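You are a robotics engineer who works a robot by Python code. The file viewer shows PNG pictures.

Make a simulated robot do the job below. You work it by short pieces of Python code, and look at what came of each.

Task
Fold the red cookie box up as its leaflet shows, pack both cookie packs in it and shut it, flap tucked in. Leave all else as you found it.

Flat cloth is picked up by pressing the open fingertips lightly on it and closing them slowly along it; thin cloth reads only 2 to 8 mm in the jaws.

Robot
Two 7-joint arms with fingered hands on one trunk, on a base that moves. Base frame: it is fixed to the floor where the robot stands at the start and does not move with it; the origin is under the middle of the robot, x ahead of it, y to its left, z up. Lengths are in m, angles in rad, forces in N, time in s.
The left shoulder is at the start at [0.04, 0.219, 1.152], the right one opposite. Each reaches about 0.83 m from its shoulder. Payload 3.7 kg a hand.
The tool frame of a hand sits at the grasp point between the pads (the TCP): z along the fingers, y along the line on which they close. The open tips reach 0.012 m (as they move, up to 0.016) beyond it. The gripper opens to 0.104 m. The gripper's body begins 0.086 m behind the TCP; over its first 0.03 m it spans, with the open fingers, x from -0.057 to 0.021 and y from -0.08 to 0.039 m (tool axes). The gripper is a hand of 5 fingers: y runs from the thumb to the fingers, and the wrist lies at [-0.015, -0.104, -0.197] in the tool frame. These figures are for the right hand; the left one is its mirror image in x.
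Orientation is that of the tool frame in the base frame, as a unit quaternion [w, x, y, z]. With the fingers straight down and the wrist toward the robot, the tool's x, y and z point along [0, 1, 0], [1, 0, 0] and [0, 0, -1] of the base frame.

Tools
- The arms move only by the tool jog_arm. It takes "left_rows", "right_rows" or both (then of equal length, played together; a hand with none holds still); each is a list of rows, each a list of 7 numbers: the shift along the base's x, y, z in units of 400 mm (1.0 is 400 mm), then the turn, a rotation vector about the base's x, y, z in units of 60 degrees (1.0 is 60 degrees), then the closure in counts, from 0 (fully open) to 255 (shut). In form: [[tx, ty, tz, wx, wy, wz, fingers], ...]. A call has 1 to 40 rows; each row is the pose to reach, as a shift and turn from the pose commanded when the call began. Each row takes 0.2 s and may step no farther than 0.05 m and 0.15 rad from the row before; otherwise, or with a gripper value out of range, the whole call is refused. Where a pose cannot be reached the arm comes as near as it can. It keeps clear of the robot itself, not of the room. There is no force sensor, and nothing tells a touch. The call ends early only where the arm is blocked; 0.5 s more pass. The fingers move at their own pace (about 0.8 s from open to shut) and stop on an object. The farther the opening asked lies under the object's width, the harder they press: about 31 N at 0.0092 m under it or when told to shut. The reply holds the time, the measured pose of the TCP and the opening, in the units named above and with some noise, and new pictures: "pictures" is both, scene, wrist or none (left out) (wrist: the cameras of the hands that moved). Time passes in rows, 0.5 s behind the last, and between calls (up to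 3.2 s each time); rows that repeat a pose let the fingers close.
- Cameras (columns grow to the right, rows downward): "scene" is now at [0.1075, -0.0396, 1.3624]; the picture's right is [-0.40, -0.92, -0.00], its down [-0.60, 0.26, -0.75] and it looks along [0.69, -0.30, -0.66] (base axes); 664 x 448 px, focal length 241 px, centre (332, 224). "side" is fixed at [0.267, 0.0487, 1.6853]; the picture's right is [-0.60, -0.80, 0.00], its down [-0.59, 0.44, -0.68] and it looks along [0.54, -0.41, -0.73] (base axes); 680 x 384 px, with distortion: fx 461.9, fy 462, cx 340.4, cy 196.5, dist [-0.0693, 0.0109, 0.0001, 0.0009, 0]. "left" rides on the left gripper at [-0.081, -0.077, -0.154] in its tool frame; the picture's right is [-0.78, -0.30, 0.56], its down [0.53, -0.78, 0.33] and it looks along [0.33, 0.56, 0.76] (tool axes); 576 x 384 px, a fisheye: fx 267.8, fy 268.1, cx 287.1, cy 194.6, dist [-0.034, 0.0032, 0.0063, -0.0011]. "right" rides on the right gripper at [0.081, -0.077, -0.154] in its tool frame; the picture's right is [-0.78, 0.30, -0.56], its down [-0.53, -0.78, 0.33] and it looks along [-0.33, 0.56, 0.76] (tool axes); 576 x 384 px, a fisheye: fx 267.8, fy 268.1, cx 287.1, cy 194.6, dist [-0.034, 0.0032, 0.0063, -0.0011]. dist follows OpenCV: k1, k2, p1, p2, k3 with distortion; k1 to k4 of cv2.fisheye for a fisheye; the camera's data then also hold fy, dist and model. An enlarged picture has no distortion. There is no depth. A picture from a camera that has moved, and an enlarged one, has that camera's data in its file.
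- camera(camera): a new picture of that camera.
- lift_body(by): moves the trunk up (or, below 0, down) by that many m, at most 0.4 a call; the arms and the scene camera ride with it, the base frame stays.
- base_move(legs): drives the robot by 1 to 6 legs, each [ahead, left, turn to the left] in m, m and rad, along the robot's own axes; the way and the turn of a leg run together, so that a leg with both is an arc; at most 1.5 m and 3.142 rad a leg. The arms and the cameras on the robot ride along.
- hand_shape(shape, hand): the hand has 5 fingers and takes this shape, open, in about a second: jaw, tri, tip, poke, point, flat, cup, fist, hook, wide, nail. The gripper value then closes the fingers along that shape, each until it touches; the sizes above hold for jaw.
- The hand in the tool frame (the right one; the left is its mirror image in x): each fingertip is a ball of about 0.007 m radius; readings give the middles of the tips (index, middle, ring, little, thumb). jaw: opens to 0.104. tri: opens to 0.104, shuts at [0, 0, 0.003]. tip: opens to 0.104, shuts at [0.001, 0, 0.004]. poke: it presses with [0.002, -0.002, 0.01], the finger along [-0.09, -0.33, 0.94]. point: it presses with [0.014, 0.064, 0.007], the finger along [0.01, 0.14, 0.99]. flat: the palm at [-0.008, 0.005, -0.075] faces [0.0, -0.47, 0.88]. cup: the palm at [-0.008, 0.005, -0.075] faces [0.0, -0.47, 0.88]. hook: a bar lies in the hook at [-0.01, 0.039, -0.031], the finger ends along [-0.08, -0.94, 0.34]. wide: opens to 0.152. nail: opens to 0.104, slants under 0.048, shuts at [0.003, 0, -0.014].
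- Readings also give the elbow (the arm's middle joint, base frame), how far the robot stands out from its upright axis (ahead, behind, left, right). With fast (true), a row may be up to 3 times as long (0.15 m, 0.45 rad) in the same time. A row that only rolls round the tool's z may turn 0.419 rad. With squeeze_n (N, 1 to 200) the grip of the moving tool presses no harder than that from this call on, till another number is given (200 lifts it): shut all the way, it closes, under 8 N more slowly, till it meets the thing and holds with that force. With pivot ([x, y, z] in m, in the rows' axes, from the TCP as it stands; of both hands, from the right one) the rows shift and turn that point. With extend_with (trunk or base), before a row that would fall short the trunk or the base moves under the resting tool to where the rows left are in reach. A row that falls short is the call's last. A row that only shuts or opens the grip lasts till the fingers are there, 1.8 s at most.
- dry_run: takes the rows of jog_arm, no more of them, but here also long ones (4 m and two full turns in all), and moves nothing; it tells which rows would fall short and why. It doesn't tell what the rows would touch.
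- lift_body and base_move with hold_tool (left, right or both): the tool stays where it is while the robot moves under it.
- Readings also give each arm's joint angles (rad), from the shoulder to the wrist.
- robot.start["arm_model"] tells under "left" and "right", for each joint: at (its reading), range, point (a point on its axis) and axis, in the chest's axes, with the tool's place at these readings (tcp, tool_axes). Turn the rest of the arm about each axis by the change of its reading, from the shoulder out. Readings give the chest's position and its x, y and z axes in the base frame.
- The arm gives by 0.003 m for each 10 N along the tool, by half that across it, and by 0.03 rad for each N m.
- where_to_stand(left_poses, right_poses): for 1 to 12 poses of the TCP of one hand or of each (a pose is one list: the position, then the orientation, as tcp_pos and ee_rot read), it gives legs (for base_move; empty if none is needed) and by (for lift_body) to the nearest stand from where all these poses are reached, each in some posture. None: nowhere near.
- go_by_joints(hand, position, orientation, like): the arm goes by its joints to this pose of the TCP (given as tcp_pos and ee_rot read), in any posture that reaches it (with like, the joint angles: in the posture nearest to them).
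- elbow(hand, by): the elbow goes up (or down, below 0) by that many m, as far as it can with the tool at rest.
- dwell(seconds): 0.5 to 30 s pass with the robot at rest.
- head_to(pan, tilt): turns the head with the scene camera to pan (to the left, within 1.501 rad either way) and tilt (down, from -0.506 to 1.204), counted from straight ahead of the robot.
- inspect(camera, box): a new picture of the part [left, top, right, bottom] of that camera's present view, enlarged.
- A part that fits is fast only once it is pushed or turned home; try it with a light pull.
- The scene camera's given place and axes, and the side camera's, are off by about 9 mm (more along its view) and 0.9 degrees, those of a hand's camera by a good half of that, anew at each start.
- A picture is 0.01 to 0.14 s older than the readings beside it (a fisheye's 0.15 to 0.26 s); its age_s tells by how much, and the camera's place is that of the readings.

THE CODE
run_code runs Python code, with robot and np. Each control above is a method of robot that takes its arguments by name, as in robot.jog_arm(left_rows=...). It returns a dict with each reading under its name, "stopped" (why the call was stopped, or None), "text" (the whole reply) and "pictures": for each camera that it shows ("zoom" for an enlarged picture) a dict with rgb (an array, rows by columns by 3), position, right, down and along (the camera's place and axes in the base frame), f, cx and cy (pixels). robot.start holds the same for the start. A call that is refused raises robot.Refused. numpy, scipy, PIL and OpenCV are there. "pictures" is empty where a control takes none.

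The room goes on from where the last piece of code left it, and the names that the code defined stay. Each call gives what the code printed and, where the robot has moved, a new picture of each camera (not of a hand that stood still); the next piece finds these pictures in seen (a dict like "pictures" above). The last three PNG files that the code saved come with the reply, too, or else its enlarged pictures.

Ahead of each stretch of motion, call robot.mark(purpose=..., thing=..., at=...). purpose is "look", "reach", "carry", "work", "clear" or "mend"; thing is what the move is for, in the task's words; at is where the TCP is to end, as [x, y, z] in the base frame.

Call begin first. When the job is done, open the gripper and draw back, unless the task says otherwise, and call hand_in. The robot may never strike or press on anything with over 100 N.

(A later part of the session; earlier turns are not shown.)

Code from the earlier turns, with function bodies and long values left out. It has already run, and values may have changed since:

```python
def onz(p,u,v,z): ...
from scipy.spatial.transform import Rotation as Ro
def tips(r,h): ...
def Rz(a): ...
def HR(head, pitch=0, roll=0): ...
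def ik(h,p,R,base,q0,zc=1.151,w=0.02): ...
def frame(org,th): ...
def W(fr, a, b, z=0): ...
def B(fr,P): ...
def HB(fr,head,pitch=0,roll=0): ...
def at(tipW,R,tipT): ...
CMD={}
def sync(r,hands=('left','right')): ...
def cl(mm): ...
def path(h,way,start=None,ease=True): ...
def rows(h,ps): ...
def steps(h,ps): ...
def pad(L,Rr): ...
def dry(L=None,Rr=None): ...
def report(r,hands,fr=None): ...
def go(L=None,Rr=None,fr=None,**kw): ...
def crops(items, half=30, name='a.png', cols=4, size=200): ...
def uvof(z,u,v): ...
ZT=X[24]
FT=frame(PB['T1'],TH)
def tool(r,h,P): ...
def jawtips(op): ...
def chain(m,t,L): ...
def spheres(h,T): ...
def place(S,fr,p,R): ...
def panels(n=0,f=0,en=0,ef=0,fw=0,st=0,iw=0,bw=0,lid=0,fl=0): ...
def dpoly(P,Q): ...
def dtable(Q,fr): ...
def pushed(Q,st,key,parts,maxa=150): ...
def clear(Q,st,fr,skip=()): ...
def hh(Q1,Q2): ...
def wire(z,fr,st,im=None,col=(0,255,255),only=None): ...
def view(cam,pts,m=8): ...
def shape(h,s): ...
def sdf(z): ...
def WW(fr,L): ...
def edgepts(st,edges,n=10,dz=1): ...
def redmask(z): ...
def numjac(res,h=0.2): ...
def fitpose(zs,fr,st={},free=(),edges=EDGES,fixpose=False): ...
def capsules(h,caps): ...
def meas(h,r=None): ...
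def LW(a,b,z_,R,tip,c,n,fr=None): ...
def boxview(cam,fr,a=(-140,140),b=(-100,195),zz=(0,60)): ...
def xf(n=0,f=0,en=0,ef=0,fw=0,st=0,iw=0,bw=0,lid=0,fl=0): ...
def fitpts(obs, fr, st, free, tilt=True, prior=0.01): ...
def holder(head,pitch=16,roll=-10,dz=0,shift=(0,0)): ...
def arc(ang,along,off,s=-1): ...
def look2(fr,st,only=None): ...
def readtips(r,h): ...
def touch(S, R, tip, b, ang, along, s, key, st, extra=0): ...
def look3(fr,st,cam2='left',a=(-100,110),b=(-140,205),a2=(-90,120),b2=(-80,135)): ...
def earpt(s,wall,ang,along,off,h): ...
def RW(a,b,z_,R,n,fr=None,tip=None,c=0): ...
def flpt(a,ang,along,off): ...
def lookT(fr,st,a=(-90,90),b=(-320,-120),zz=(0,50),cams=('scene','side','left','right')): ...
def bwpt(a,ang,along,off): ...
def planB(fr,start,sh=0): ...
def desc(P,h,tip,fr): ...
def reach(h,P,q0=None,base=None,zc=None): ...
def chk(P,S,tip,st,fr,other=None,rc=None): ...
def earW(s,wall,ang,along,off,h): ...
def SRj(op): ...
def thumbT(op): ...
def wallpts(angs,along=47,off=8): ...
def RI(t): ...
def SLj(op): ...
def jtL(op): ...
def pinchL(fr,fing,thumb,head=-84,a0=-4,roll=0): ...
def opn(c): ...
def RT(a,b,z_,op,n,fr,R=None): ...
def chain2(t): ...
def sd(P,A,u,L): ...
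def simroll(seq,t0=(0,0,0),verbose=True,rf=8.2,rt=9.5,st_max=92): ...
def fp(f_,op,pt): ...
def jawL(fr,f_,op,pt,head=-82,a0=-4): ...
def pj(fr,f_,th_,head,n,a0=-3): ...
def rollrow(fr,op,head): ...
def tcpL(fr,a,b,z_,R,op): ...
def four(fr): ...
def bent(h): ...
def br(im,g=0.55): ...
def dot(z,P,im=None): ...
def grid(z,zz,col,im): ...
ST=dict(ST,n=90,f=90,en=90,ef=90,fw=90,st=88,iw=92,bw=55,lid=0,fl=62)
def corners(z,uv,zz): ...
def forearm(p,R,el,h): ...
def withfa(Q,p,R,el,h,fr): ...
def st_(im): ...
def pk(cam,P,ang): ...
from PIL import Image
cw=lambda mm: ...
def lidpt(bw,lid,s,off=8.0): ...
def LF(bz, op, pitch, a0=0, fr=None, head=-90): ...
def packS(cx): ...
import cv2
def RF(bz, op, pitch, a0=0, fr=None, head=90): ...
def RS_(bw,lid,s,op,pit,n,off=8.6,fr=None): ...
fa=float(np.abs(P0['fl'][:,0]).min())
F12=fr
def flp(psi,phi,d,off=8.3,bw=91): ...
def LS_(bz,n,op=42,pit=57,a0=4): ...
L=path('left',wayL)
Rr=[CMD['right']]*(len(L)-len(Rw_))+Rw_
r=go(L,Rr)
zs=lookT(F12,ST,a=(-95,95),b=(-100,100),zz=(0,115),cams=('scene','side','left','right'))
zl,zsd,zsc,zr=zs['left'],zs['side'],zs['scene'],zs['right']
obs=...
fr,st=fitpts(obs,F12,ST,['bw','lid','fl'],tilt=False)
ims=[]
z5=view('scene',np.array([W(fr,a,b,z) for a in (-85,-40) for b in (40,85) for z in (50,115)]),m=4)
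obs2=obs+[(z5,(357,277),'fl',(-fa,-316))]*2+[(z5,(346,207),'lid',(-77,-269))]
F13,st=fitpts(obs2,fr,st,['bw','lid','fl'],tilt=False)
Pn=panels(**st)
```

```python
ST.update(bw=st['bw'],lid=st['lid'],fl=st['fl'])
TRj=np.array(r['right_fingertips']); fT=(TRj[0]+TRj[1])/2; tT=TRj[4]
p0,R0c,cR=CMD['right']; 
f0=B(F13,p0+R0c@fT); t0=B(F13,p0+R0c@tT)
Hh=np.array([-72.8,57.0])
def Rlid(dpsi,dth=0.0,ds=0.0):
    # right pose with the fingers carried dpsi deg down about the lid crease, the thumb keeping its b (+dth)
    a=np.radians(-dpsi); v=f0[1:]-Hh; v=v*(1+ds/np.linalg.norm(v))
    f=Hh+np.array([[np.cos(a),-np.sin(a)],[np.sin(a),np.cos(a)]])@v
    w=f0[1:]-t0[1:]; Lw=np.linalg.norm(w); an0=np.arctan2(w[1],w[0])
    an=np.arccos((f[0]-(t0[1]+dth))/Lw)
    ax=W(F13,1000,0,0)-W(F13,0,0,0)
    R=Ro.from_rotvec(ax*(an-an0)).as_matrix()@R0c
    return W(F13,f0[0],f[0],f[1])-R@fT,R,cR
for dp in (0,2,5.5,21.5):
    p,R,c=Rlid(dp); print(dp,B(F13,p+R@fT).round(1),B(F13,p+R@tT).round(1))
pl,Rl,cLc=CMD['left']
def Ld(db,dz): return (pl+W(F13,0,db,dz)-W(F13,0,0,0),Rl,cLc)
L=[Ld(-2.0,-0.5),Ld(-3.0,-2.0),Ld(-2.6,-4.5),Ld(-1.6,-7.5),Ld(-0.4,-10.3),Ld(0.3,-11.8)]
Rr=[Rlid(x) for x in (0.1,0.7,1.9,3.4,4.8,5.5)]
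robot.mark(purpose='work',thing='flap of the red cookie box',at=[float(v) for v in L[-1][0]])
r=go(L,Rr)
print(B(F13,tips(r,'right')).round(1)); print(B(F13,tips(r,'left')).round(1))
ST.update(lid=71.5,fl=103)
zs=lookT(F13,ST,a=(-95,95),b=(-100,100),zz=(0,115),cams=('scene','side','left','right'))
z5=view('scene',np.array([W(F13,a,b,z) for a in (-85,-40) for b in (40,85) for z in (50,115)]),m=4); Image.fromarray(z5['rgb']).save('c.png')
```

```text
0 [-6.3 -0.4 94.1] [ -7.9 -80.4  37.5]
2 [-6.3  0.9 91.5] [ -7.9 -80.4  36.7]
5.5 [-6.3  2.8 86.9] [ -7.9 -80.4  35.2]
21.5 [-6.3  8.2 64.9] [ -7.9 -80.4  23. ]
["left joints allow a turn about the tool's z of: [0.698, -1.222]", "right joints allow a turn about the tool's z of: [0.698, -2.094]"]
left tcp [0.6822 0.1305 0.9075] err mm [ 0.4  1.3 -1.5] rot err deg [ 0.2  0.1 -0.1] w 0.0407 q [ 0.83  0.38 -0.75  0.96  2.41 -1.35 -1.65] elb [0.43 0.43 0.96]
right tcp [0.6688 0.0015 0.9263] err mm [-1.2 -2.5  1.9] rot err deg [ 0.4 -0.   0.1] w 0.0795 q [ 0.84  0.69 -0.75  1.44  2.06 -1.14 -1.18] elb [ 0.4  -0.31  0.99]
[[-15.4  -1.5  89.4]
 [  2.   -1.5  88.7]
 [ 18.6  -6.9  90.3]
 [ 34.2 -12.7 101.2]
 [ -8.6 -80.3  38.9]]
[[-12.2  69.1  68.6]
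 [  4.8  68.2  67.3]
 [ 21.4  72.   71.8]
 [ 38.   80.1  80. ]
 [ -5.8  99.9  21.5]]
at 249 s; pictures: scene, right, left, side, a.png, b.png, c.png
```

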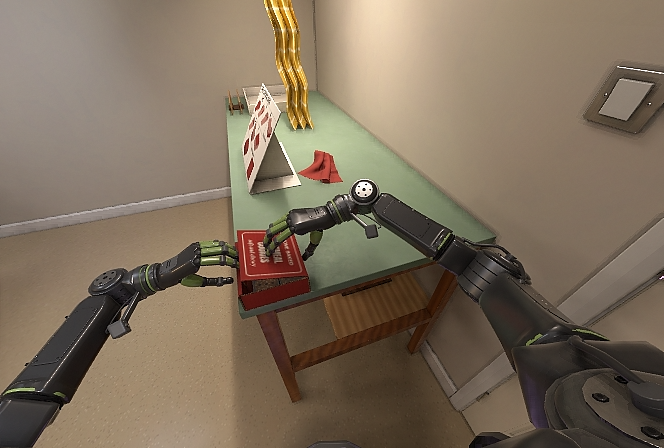

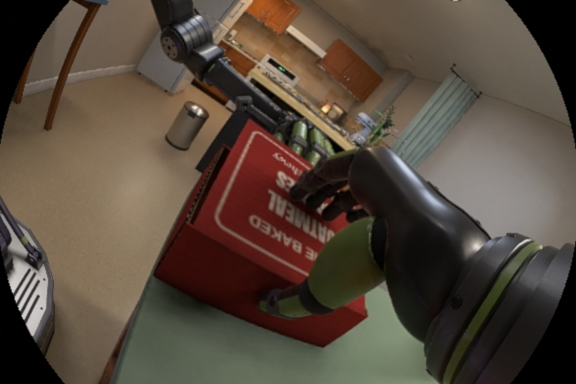

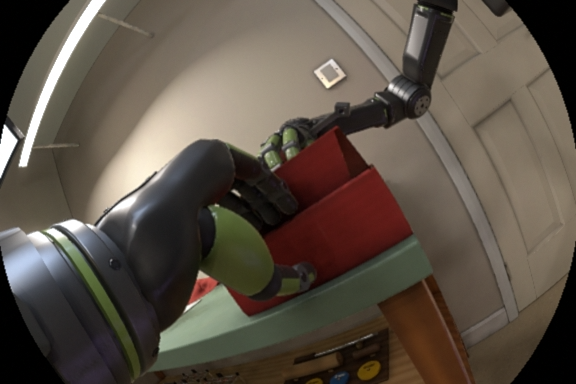

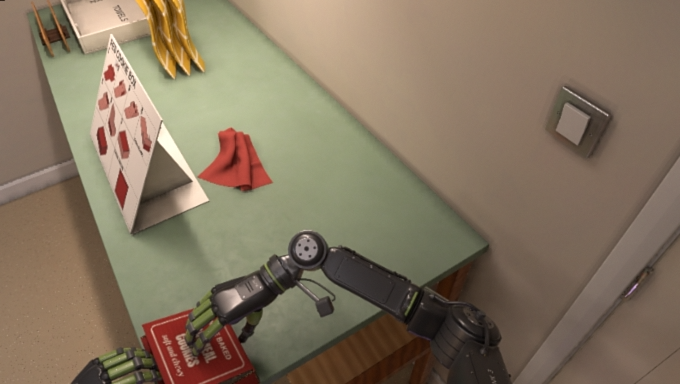

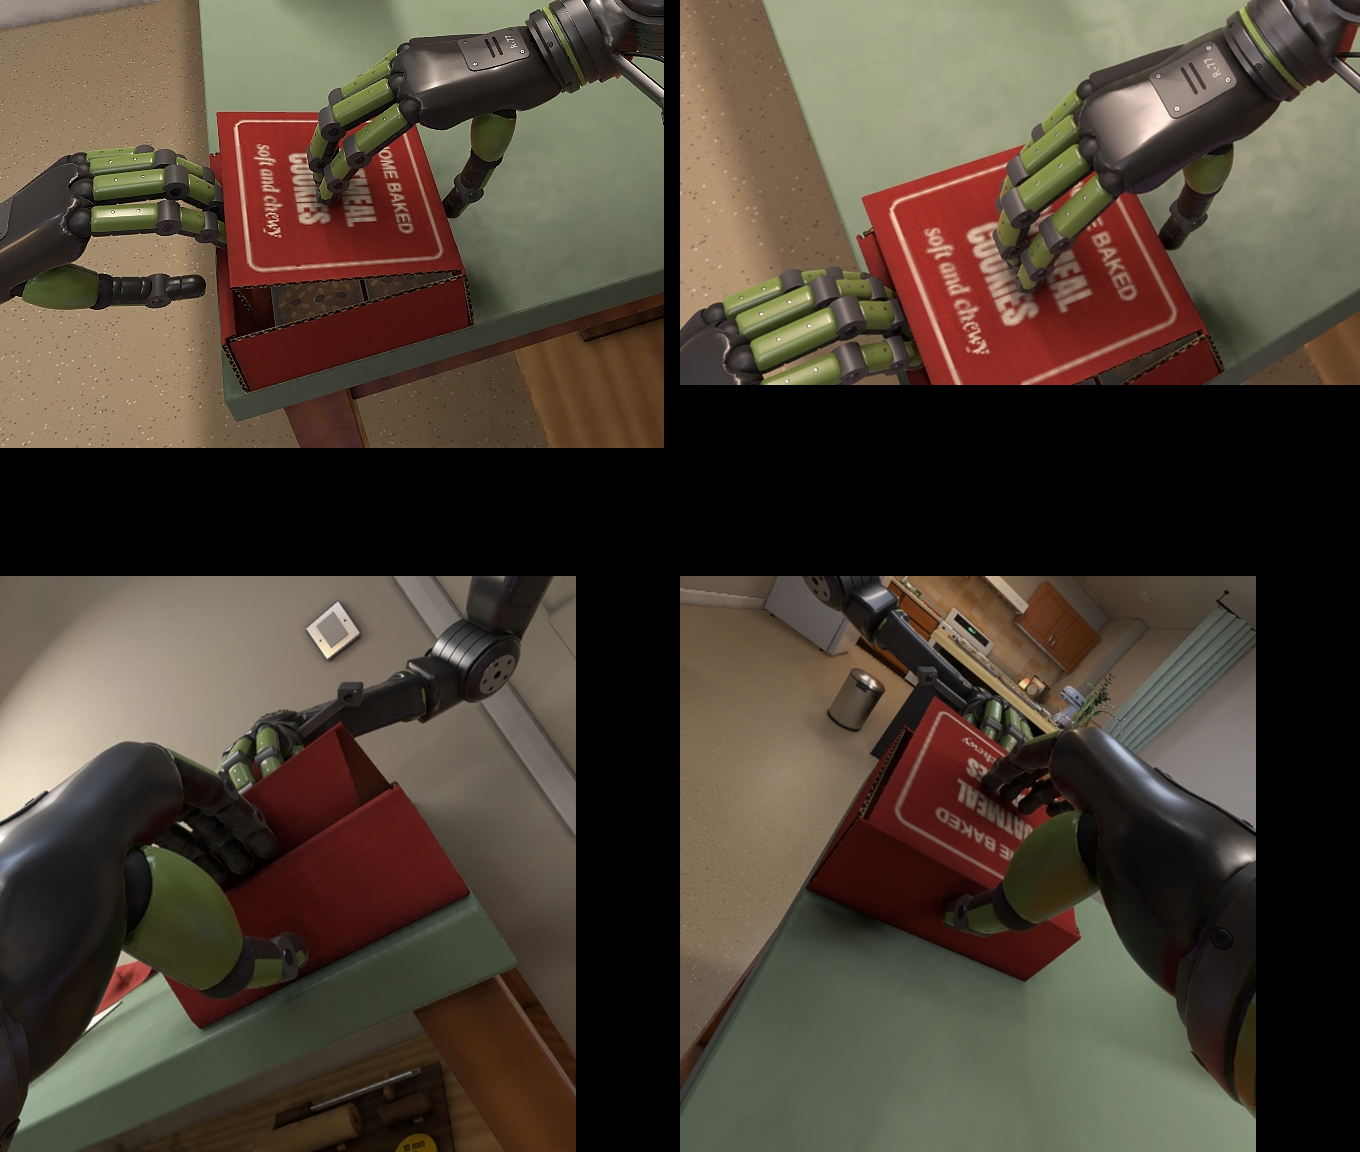

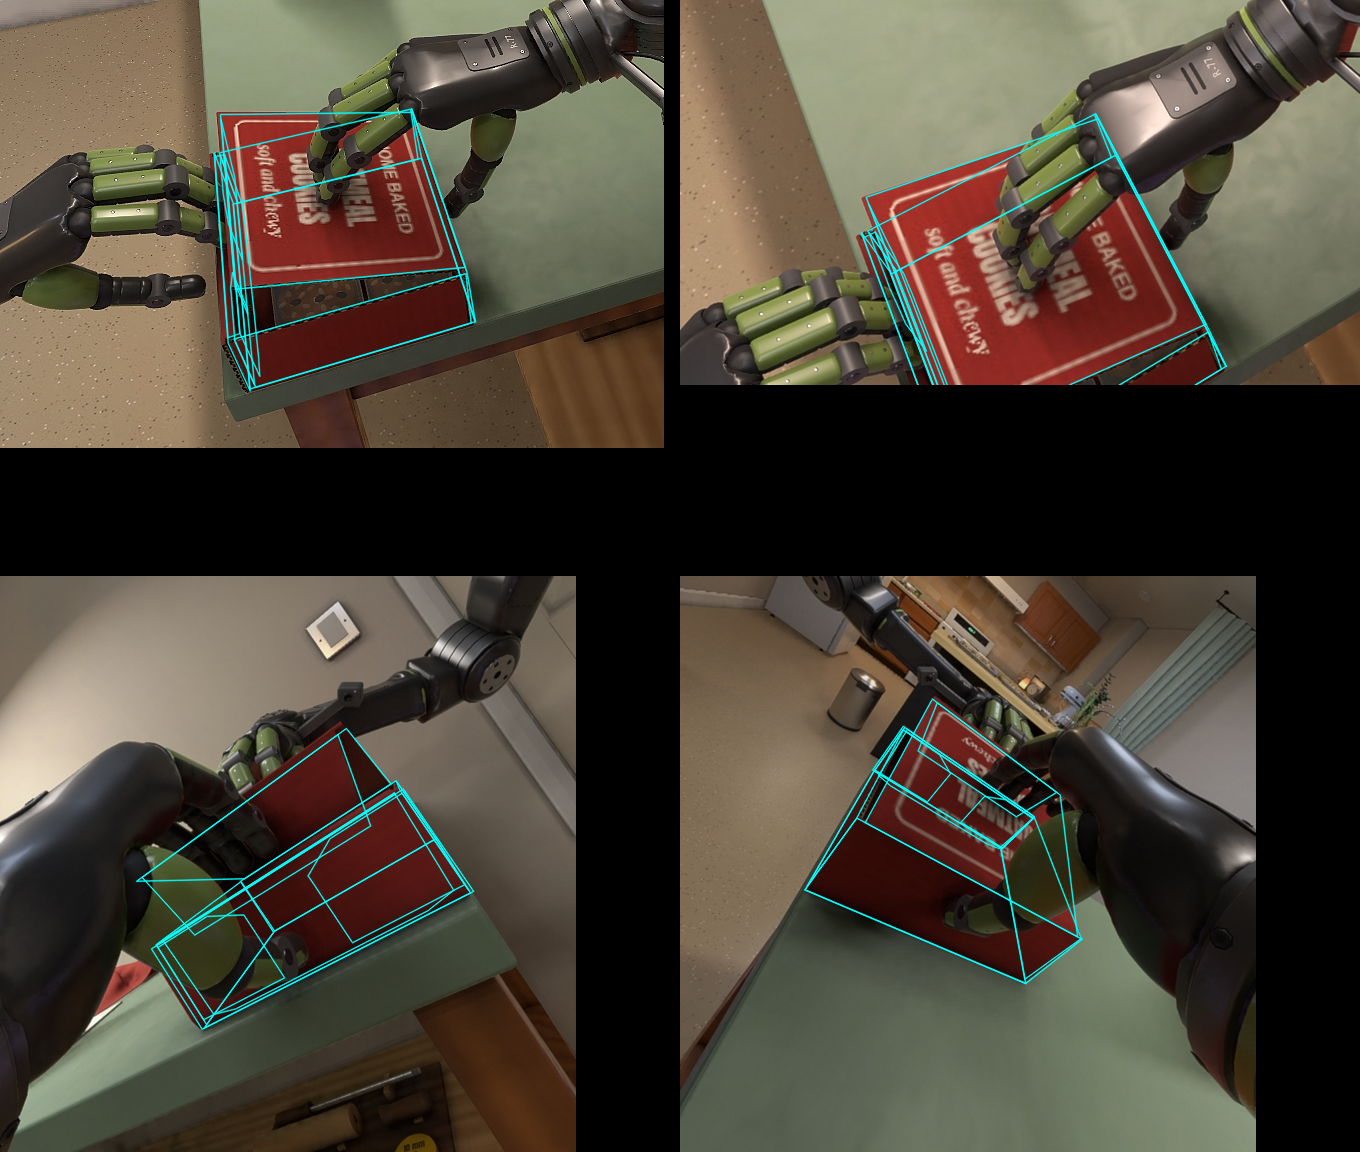

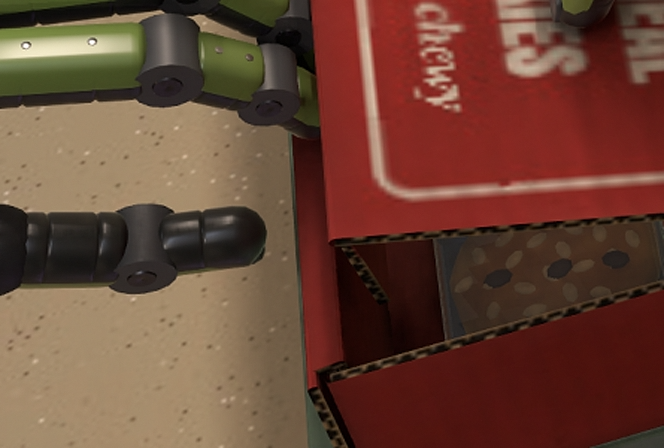

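```python
pl,Rl,cLc=CMD['left']
L=[Ld(4,0.3),Ld(13,2),Ld(24,6),Ld(33,10),Ld(38,13),Ld(40,14)]
dps=[5.5,6.0,8.0,11.0,14.5,17.7,20.2,21.8,22.5]
Rr=[Rlid(x,dth=-3*(x-5.5)/17) for x in dps]
L=L+[L[-1]]*(len(Rr)-len(L))
print(steps('right',Rr))
robot.mark(purpose='work',thing='lid of the red cookie box',at=[float(v) for v in Rr[-1][0]])
r=go(L,Rr)
print(B(F13,tips(r,'right')).round(1)); print(B(F13,tips(r,'left')).round(1))
ST.update(bw=91,lid=89,fl=90)
zs=lookT(F13,ST,a=(-95,95),b=(-100,100),zz=(0,80),cams=('scene','side','left','right'))
z5=view('scene',np.array([W(F13,a,b,z) for a in (-85,-40) for b in (30,85) for z in (30,75)]),m=4); Image.fromarray(z5['rgb']).save('c.png')
```

```text
(np.float64(0.0029693577517644885), 0.042212374214024476)
["left joints allow a turn about the tool's z of: [0.698, -1.396]", "right joints allow a turn about the tool's z of: [3.491, -2.094]"]
left tcp [0.6851 0.1699 0.9216] err mm [ 0.2  0.8 -1.4] rot err deg [ 0.2 -0.  -0. ] w 0.0406 q [ 0.85  0.44 -0.71  0.95  2.42 -1.43 -1.62] elb [0.42 0.44 0.97]
right tcp [0.6703 0.0038 0.9102] err mm [ 0.1 -2.1  0.5] rot err deg [ 0.5 -0.1  0.2] w 0.0798 q [ 0.94  0.69 -0.88  1.47  1.92 -1.14 -1.05] elb [ 0.42 -0.31  1.01]
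[[-14.1   4.5  65. ]
 [  3.    5.1  64.2]
 [ 18.9   4.8  68.7]
 [ 34.7  -0.5  82.9]
 [ -8.3 -83.5  29.8]]
[[-12.3 108.6  82.7]
 [  4.8 107.6  83.7]
 [ 21.2 111.5  86. ]
 [ 37.8 119.6  94.2]
 [ -5.8 139.4  35.7]]
at 251 s; pictures: scene, right, left, side, a.png, b.png, c.png
```

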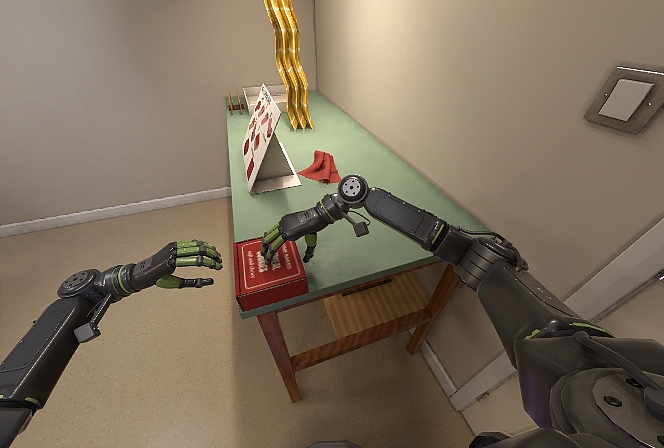

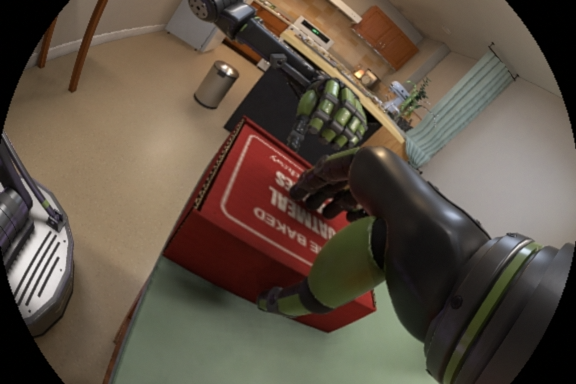

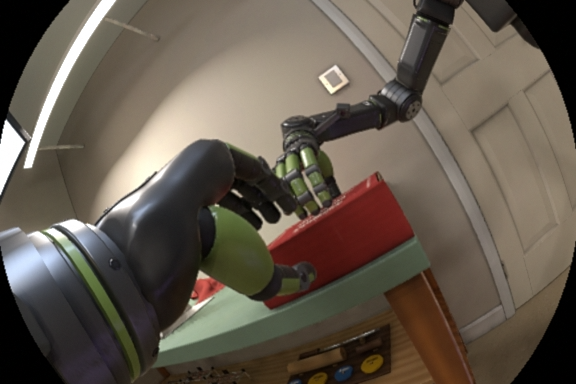

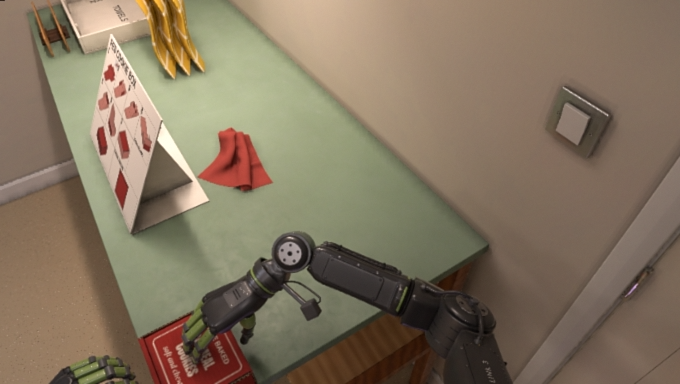

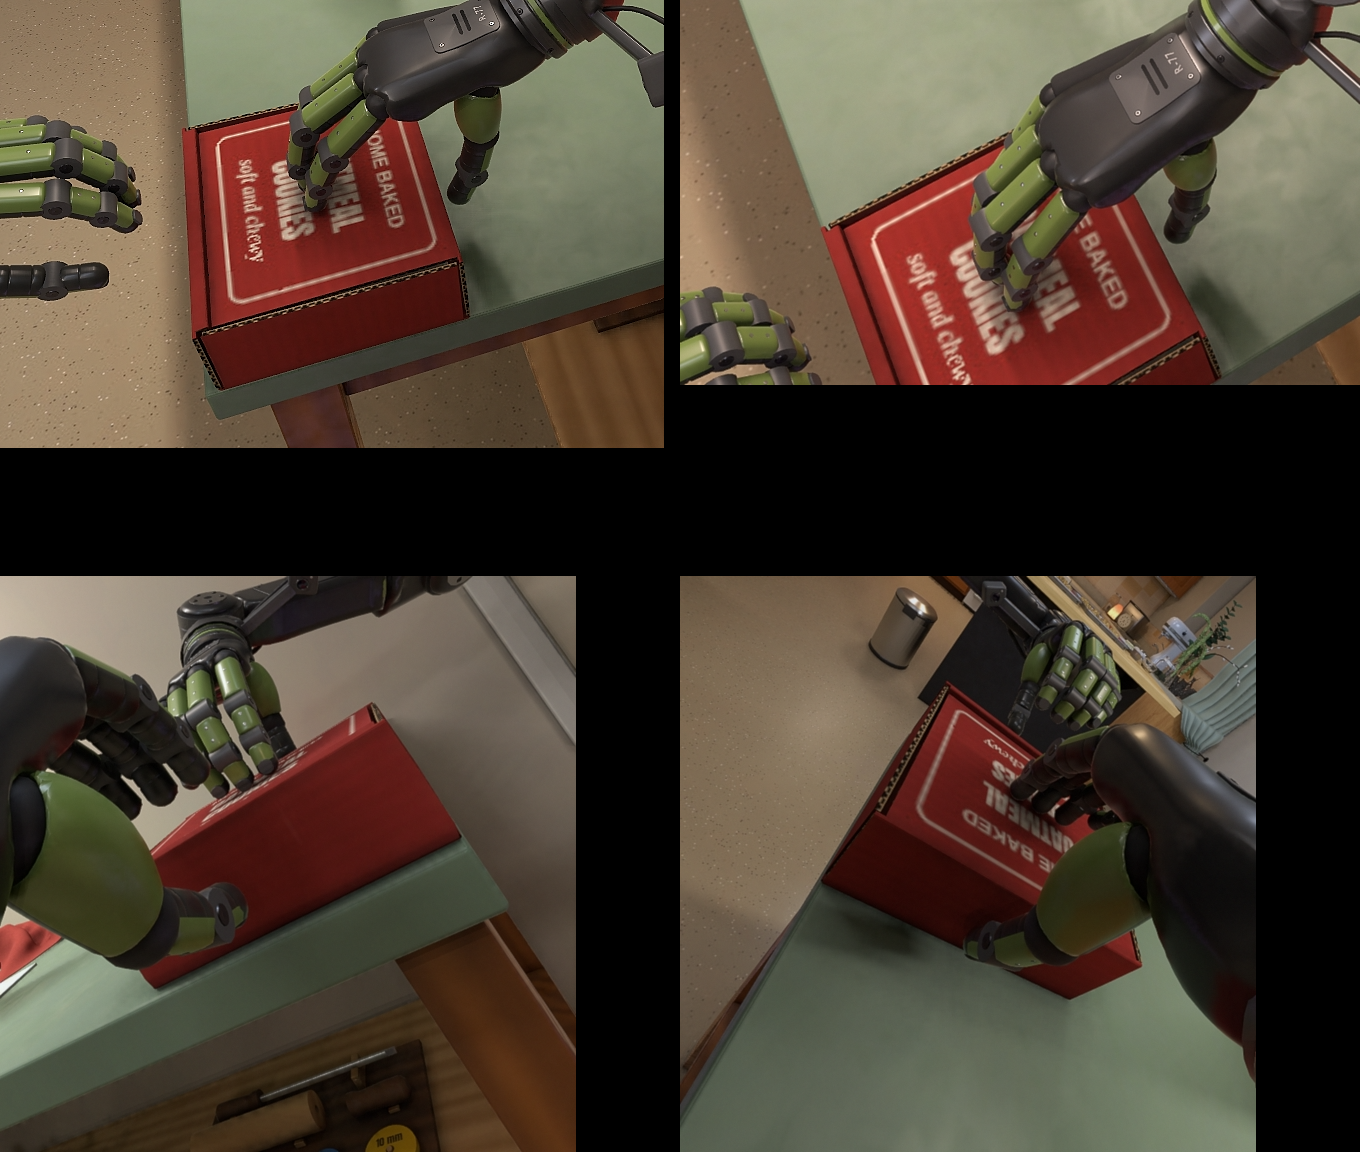

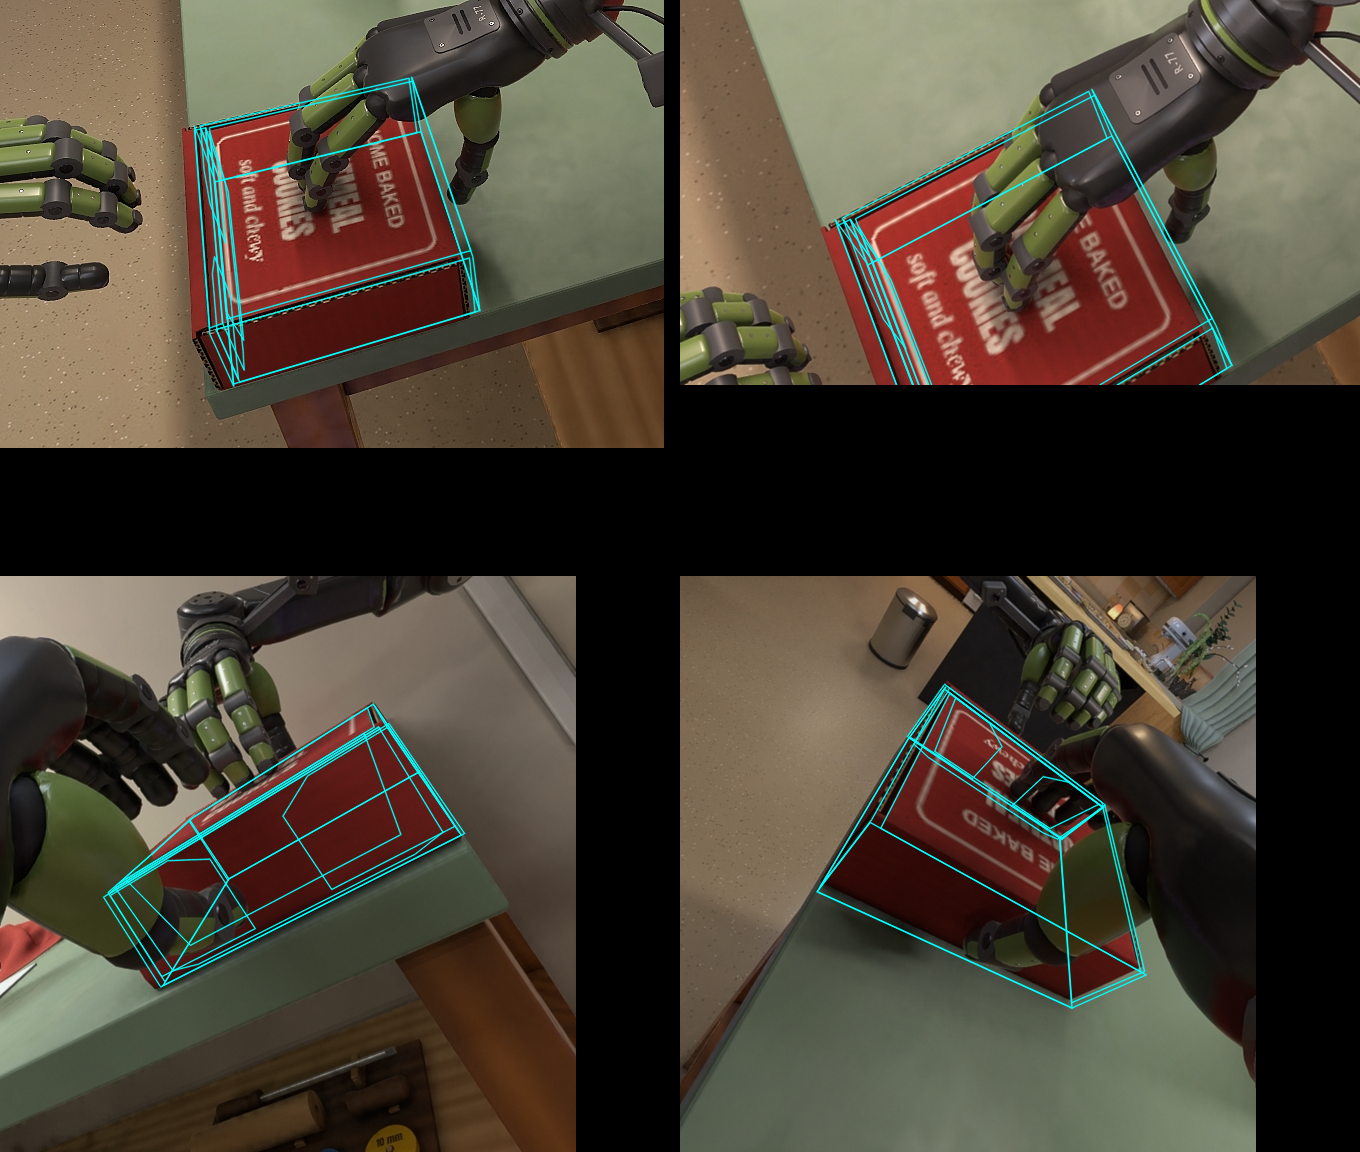

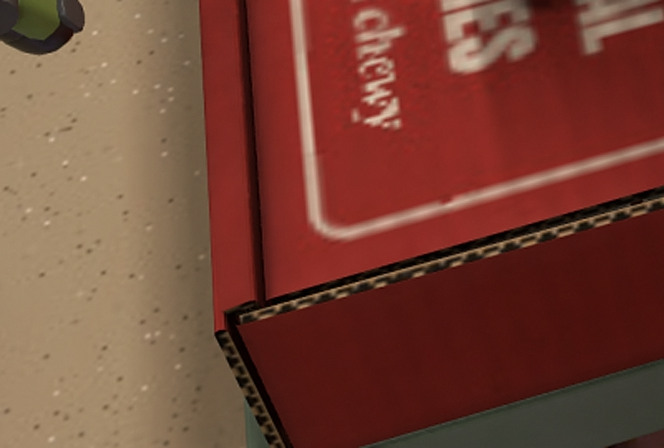

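```python
zl,zsd,zsc,zr=zs['left'],zs['side'],zs['scene'],zs['right']
obs=[(zsc,(461,260),'bw',(-81.5,-131)),(zsc,(468,316),'bw',(-81.5,-75)),(zsc,(201,333),'n',(-137,70)),(zsc,(183,129),'fw',(83,128.5)),(zsc,(194,339),'fw',(-83,128.5)),(zsc,(219,389),'fw',(-83,73.5)),
(zsd,(1200-680,333),'bw',(-81.5,-131)),(zsd,(822-680,230),'fw',(83,128.5)),
(zl,(389,720-576),'fw',(-83,128.5)),(zl,(461,837-576),'fw',(-83,73.5)),(zl,(157,989-576),'fw',(83,73.5)),
(zr,(823-680,882-576),'bw',(-81.5,-75)),(zr,(1070-680,998-576),'bw',(81.5,-75)),(zr,(876-680,812-576),'bw',(-81.5,-131))]
F14,st=fitpts(obs,F13,ST,['bw'],tilt=False)
for a in (-83,83):
    for b in (-76,75): print(a,b,B(FT,W(F14,a,b,0)).round(1))
ims=[]
for cam,pts in (('right',[W(F14,a,b,z) for a in (-85,-50) for b in (20,78) for z in (45,62)]),('side',[W(F14,a,b,z) for a in (40,85) for b in (20,78) for z in (45,62)])):
    z=view(cam,np.array(pts),m=4); ims.append(z['rgb'])
Image.fromarray(np.hstack([cv2.copyMakeBorder(i,0,576-i.shape[0],0,0,0) for i in ims])).save('a.png')
```

```text
shift [-0.2  7.1  0. ] rot [ 0.   0.  -0.1] yaw -4.4 table frame [ 83.1 -81.8] {'bw': 91.1} res [0.4 1.3 0.5 0.5 0.9 0.9 1.5 2.  1.8 2.5 2.5 1.6 1.5 1. ]
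-83 -76 [   0.1 -157.7    0. ]
-83 75 [ 0.2 -6.7  0. ]
83 -76 [ 166.1 -157.8    0. ]
83 75 [166.2  -6.8   0. ]
at 251 s; pictures: a.png
```

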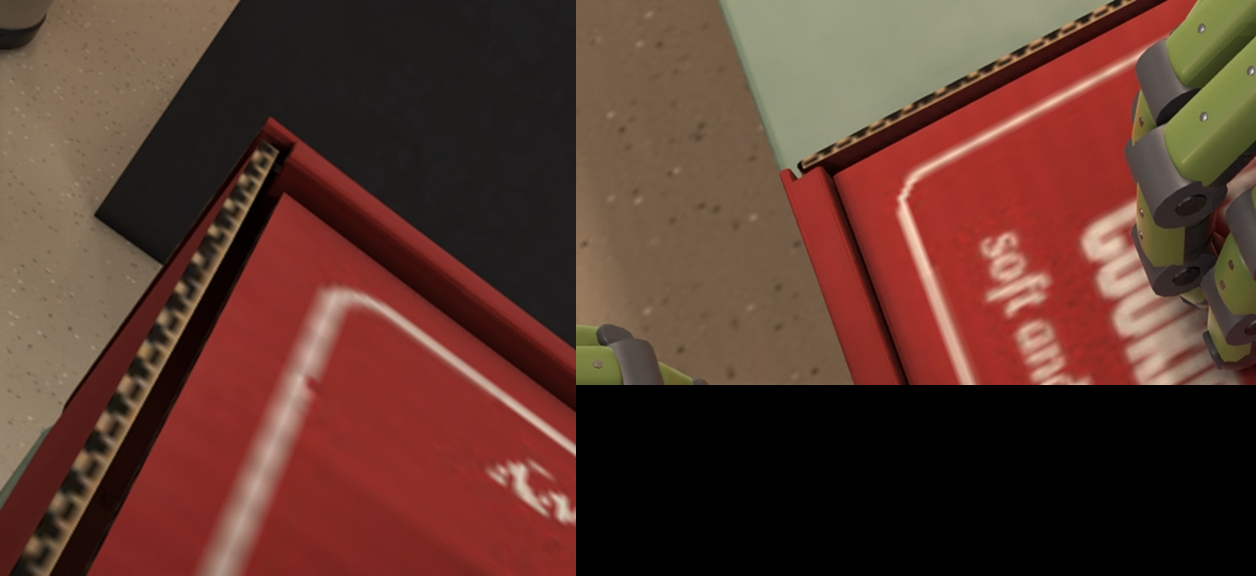

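```python
p,R,c=CMD['right']
up=lambda db,dz: p+W(F14,0,db,dz)-W(F14,0,0,0)
Rr=[(up(0,2),R,c),(up(0,6),R,c),(up(-1,14),R,c),(up(-4,28),R,cw(92)),(up(-9,46),R,cw(108)),(up(-15,62),R,cw(122)),(up(-19,72),R,cw(130)),(up(-20,75),R,cw(134))]
robot.mark(purpose='clear',thing='lid of the red cookie box',at=[float(v) for v in Rr[-1][0]])
r=go(None,Rr)
print(B(F14,tips(r,'right')).round(1))
zs=lookT(F14,ST,a=(-95,95),b=(-100,100),zz=(0,80),cams=('scene','side','left','right'))
z5=view('scene',np.array([W(F14,a,b,z) for a in (-85,-40) for b in (30,85) for z in (30,75)]),m=4); Image.fromarray(z5['rgb']).save('c.png')
```

```text
["right joints allow a turn about the tool's z of: [3.665, -2.094]"]
right tcp [ 0.6685 -0.0142  0.984 ] err mm [-0.1 -0.2 -0.7] rot err deg [ 0.5 -0.1  0.2] w 0.1343 q [ 1.05  0.74 -0.82  1.52  1.96 -1.25 -0.93] elb [ 0.42 -0.32  1.04]
[[ -14.5    0.5  158.6]
 [   3.1    1.1  157.7]
 [  19.9    1.1  161.5]
 [  35.   -10.8  177.2]
 [  -8.  -136.3  102.9]]
at 253 s; pictures: scene, right, side, a.png, b.png, c.png
```

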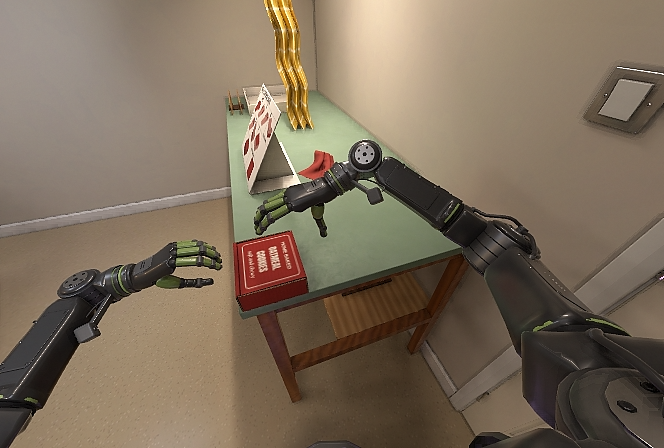

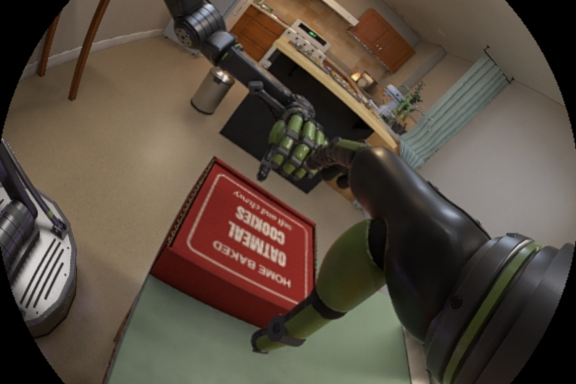

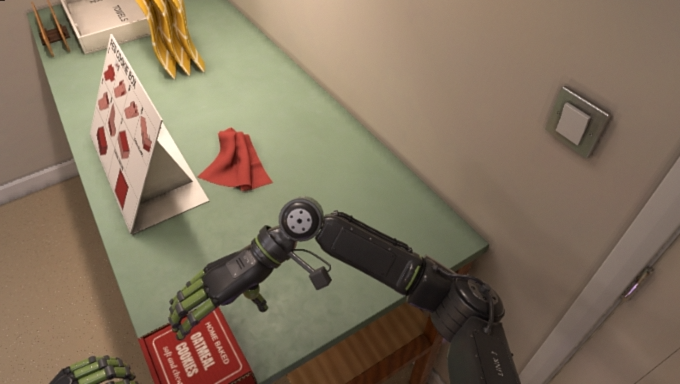

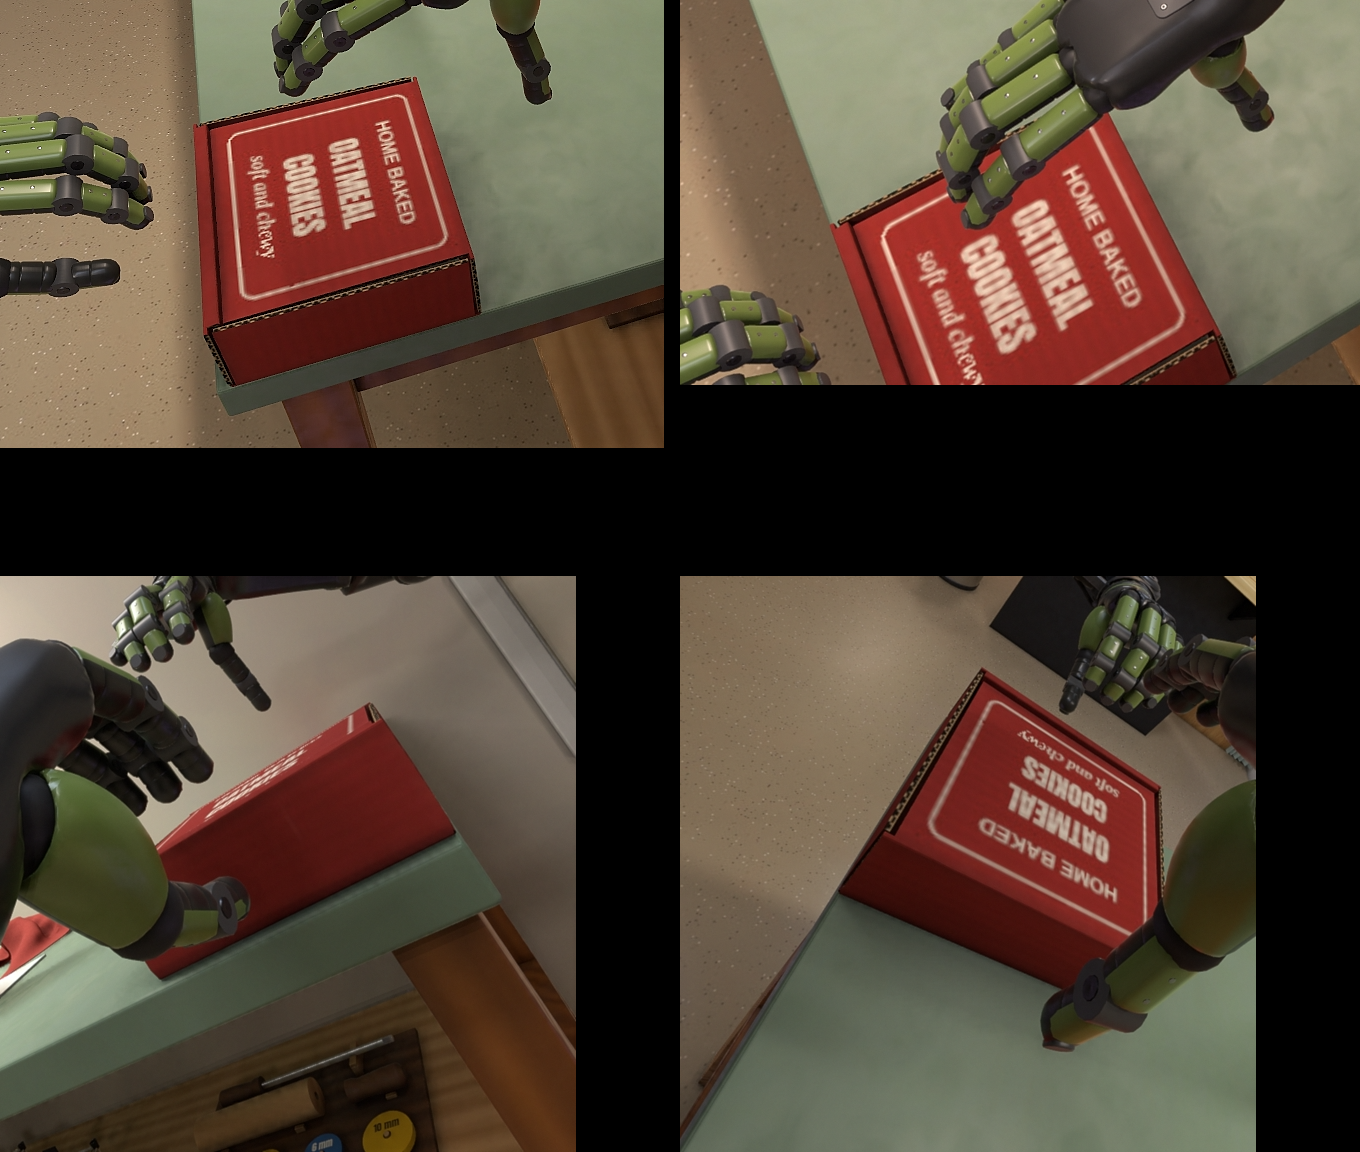

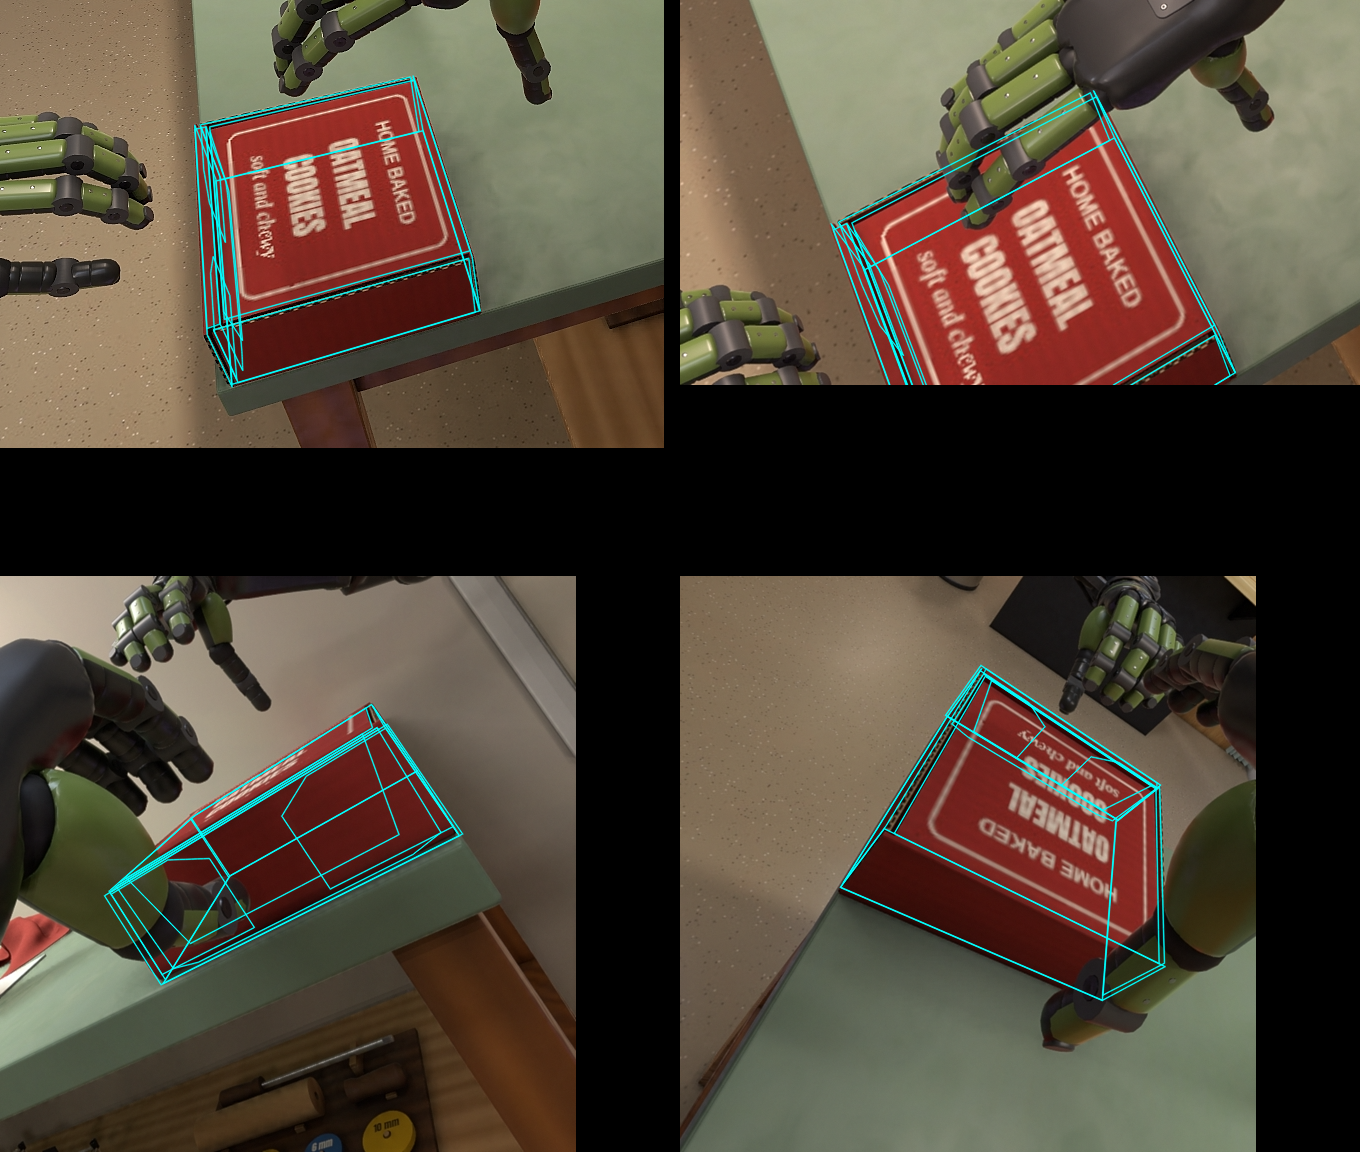

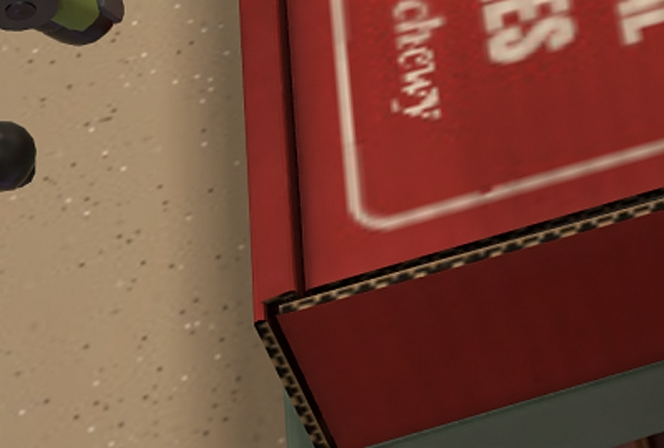

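```python
def cornerviews():
    out={}
    for cam,pts in (('scene',[W(F14,a,b,z) for a in (-85,-55) for b in (45,78) for z in (48,60)]),('scene2',[W(F14,a,b,z) for a in (55,85) for b in (45,78) for z in (48,60)]),('side',[W(F14,a,b,z) for a in (55,85) for b in (45,78) for z in (48,60)])):
        out[cam]=view(cam.rstrip('2'),np.array(pts),m=4)
    return out
v0=cornerviews()
pr,Rr0,c=CMD['right']; pl,Rl,cL_=CMD['left']
sh=lambda da,db,dz: W(F14,da,db,dz)-W(F14,0,0,0)
Rr=path('right',[(pr+sh(-90,-130,55),Rr0,0,8)])
L=path('left',[(pl+sh(-90,75,70),Rl,0,8)])
d=robot.dry_run(left_rows=rows('left',L),right_rows=rows('right',Rr)); print(d['text'][:80])
assert 'every row is in reach' in d['text']
robot.mark(purpose='clear',thing='red cookie box',at=[float(v) for v in Rr[-1][0]])
r=go(L,Rr)
v1=cornerviews()
Image.fromarray(np.vstack([np.hstack([cv2.resize(v[k]['rgb'],(498,336)) for k in v]) for v in (v0,v1)])).save('a.png')
```

```text
every row is in reach
left fingertips at the last pose, as now bent (base frame)
["left joints allow a turn about the tool's z of: [1.745, -1.222]", "right joints allow a turn about the tool's z of: [4.014, -2.269]"]
left tcp [0.6023 0.2518 0.9927] err mm [ 1.4  1.  -0.3] rot err deg [ 0.1 -0.1  0. ] w 0.1518 q [ 0.64  0.79 -0.53  1.47  2.54 -1.36 -1.42] elb [0.35 0.54 0.98]
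right tcp [ 0.5693 -0.1383  1.0413] err mm [ 0.4 -1.6  1.6] rot err deg [ 0. -0. -0.] w 0.1509 q [ 0.91  1.2  -0.62  1.78  2.26 -1.35 -0.98] elb [ 0.31 -0.41  1.09]
at 255 s; pictures: scene, right, left, side, a.png
```

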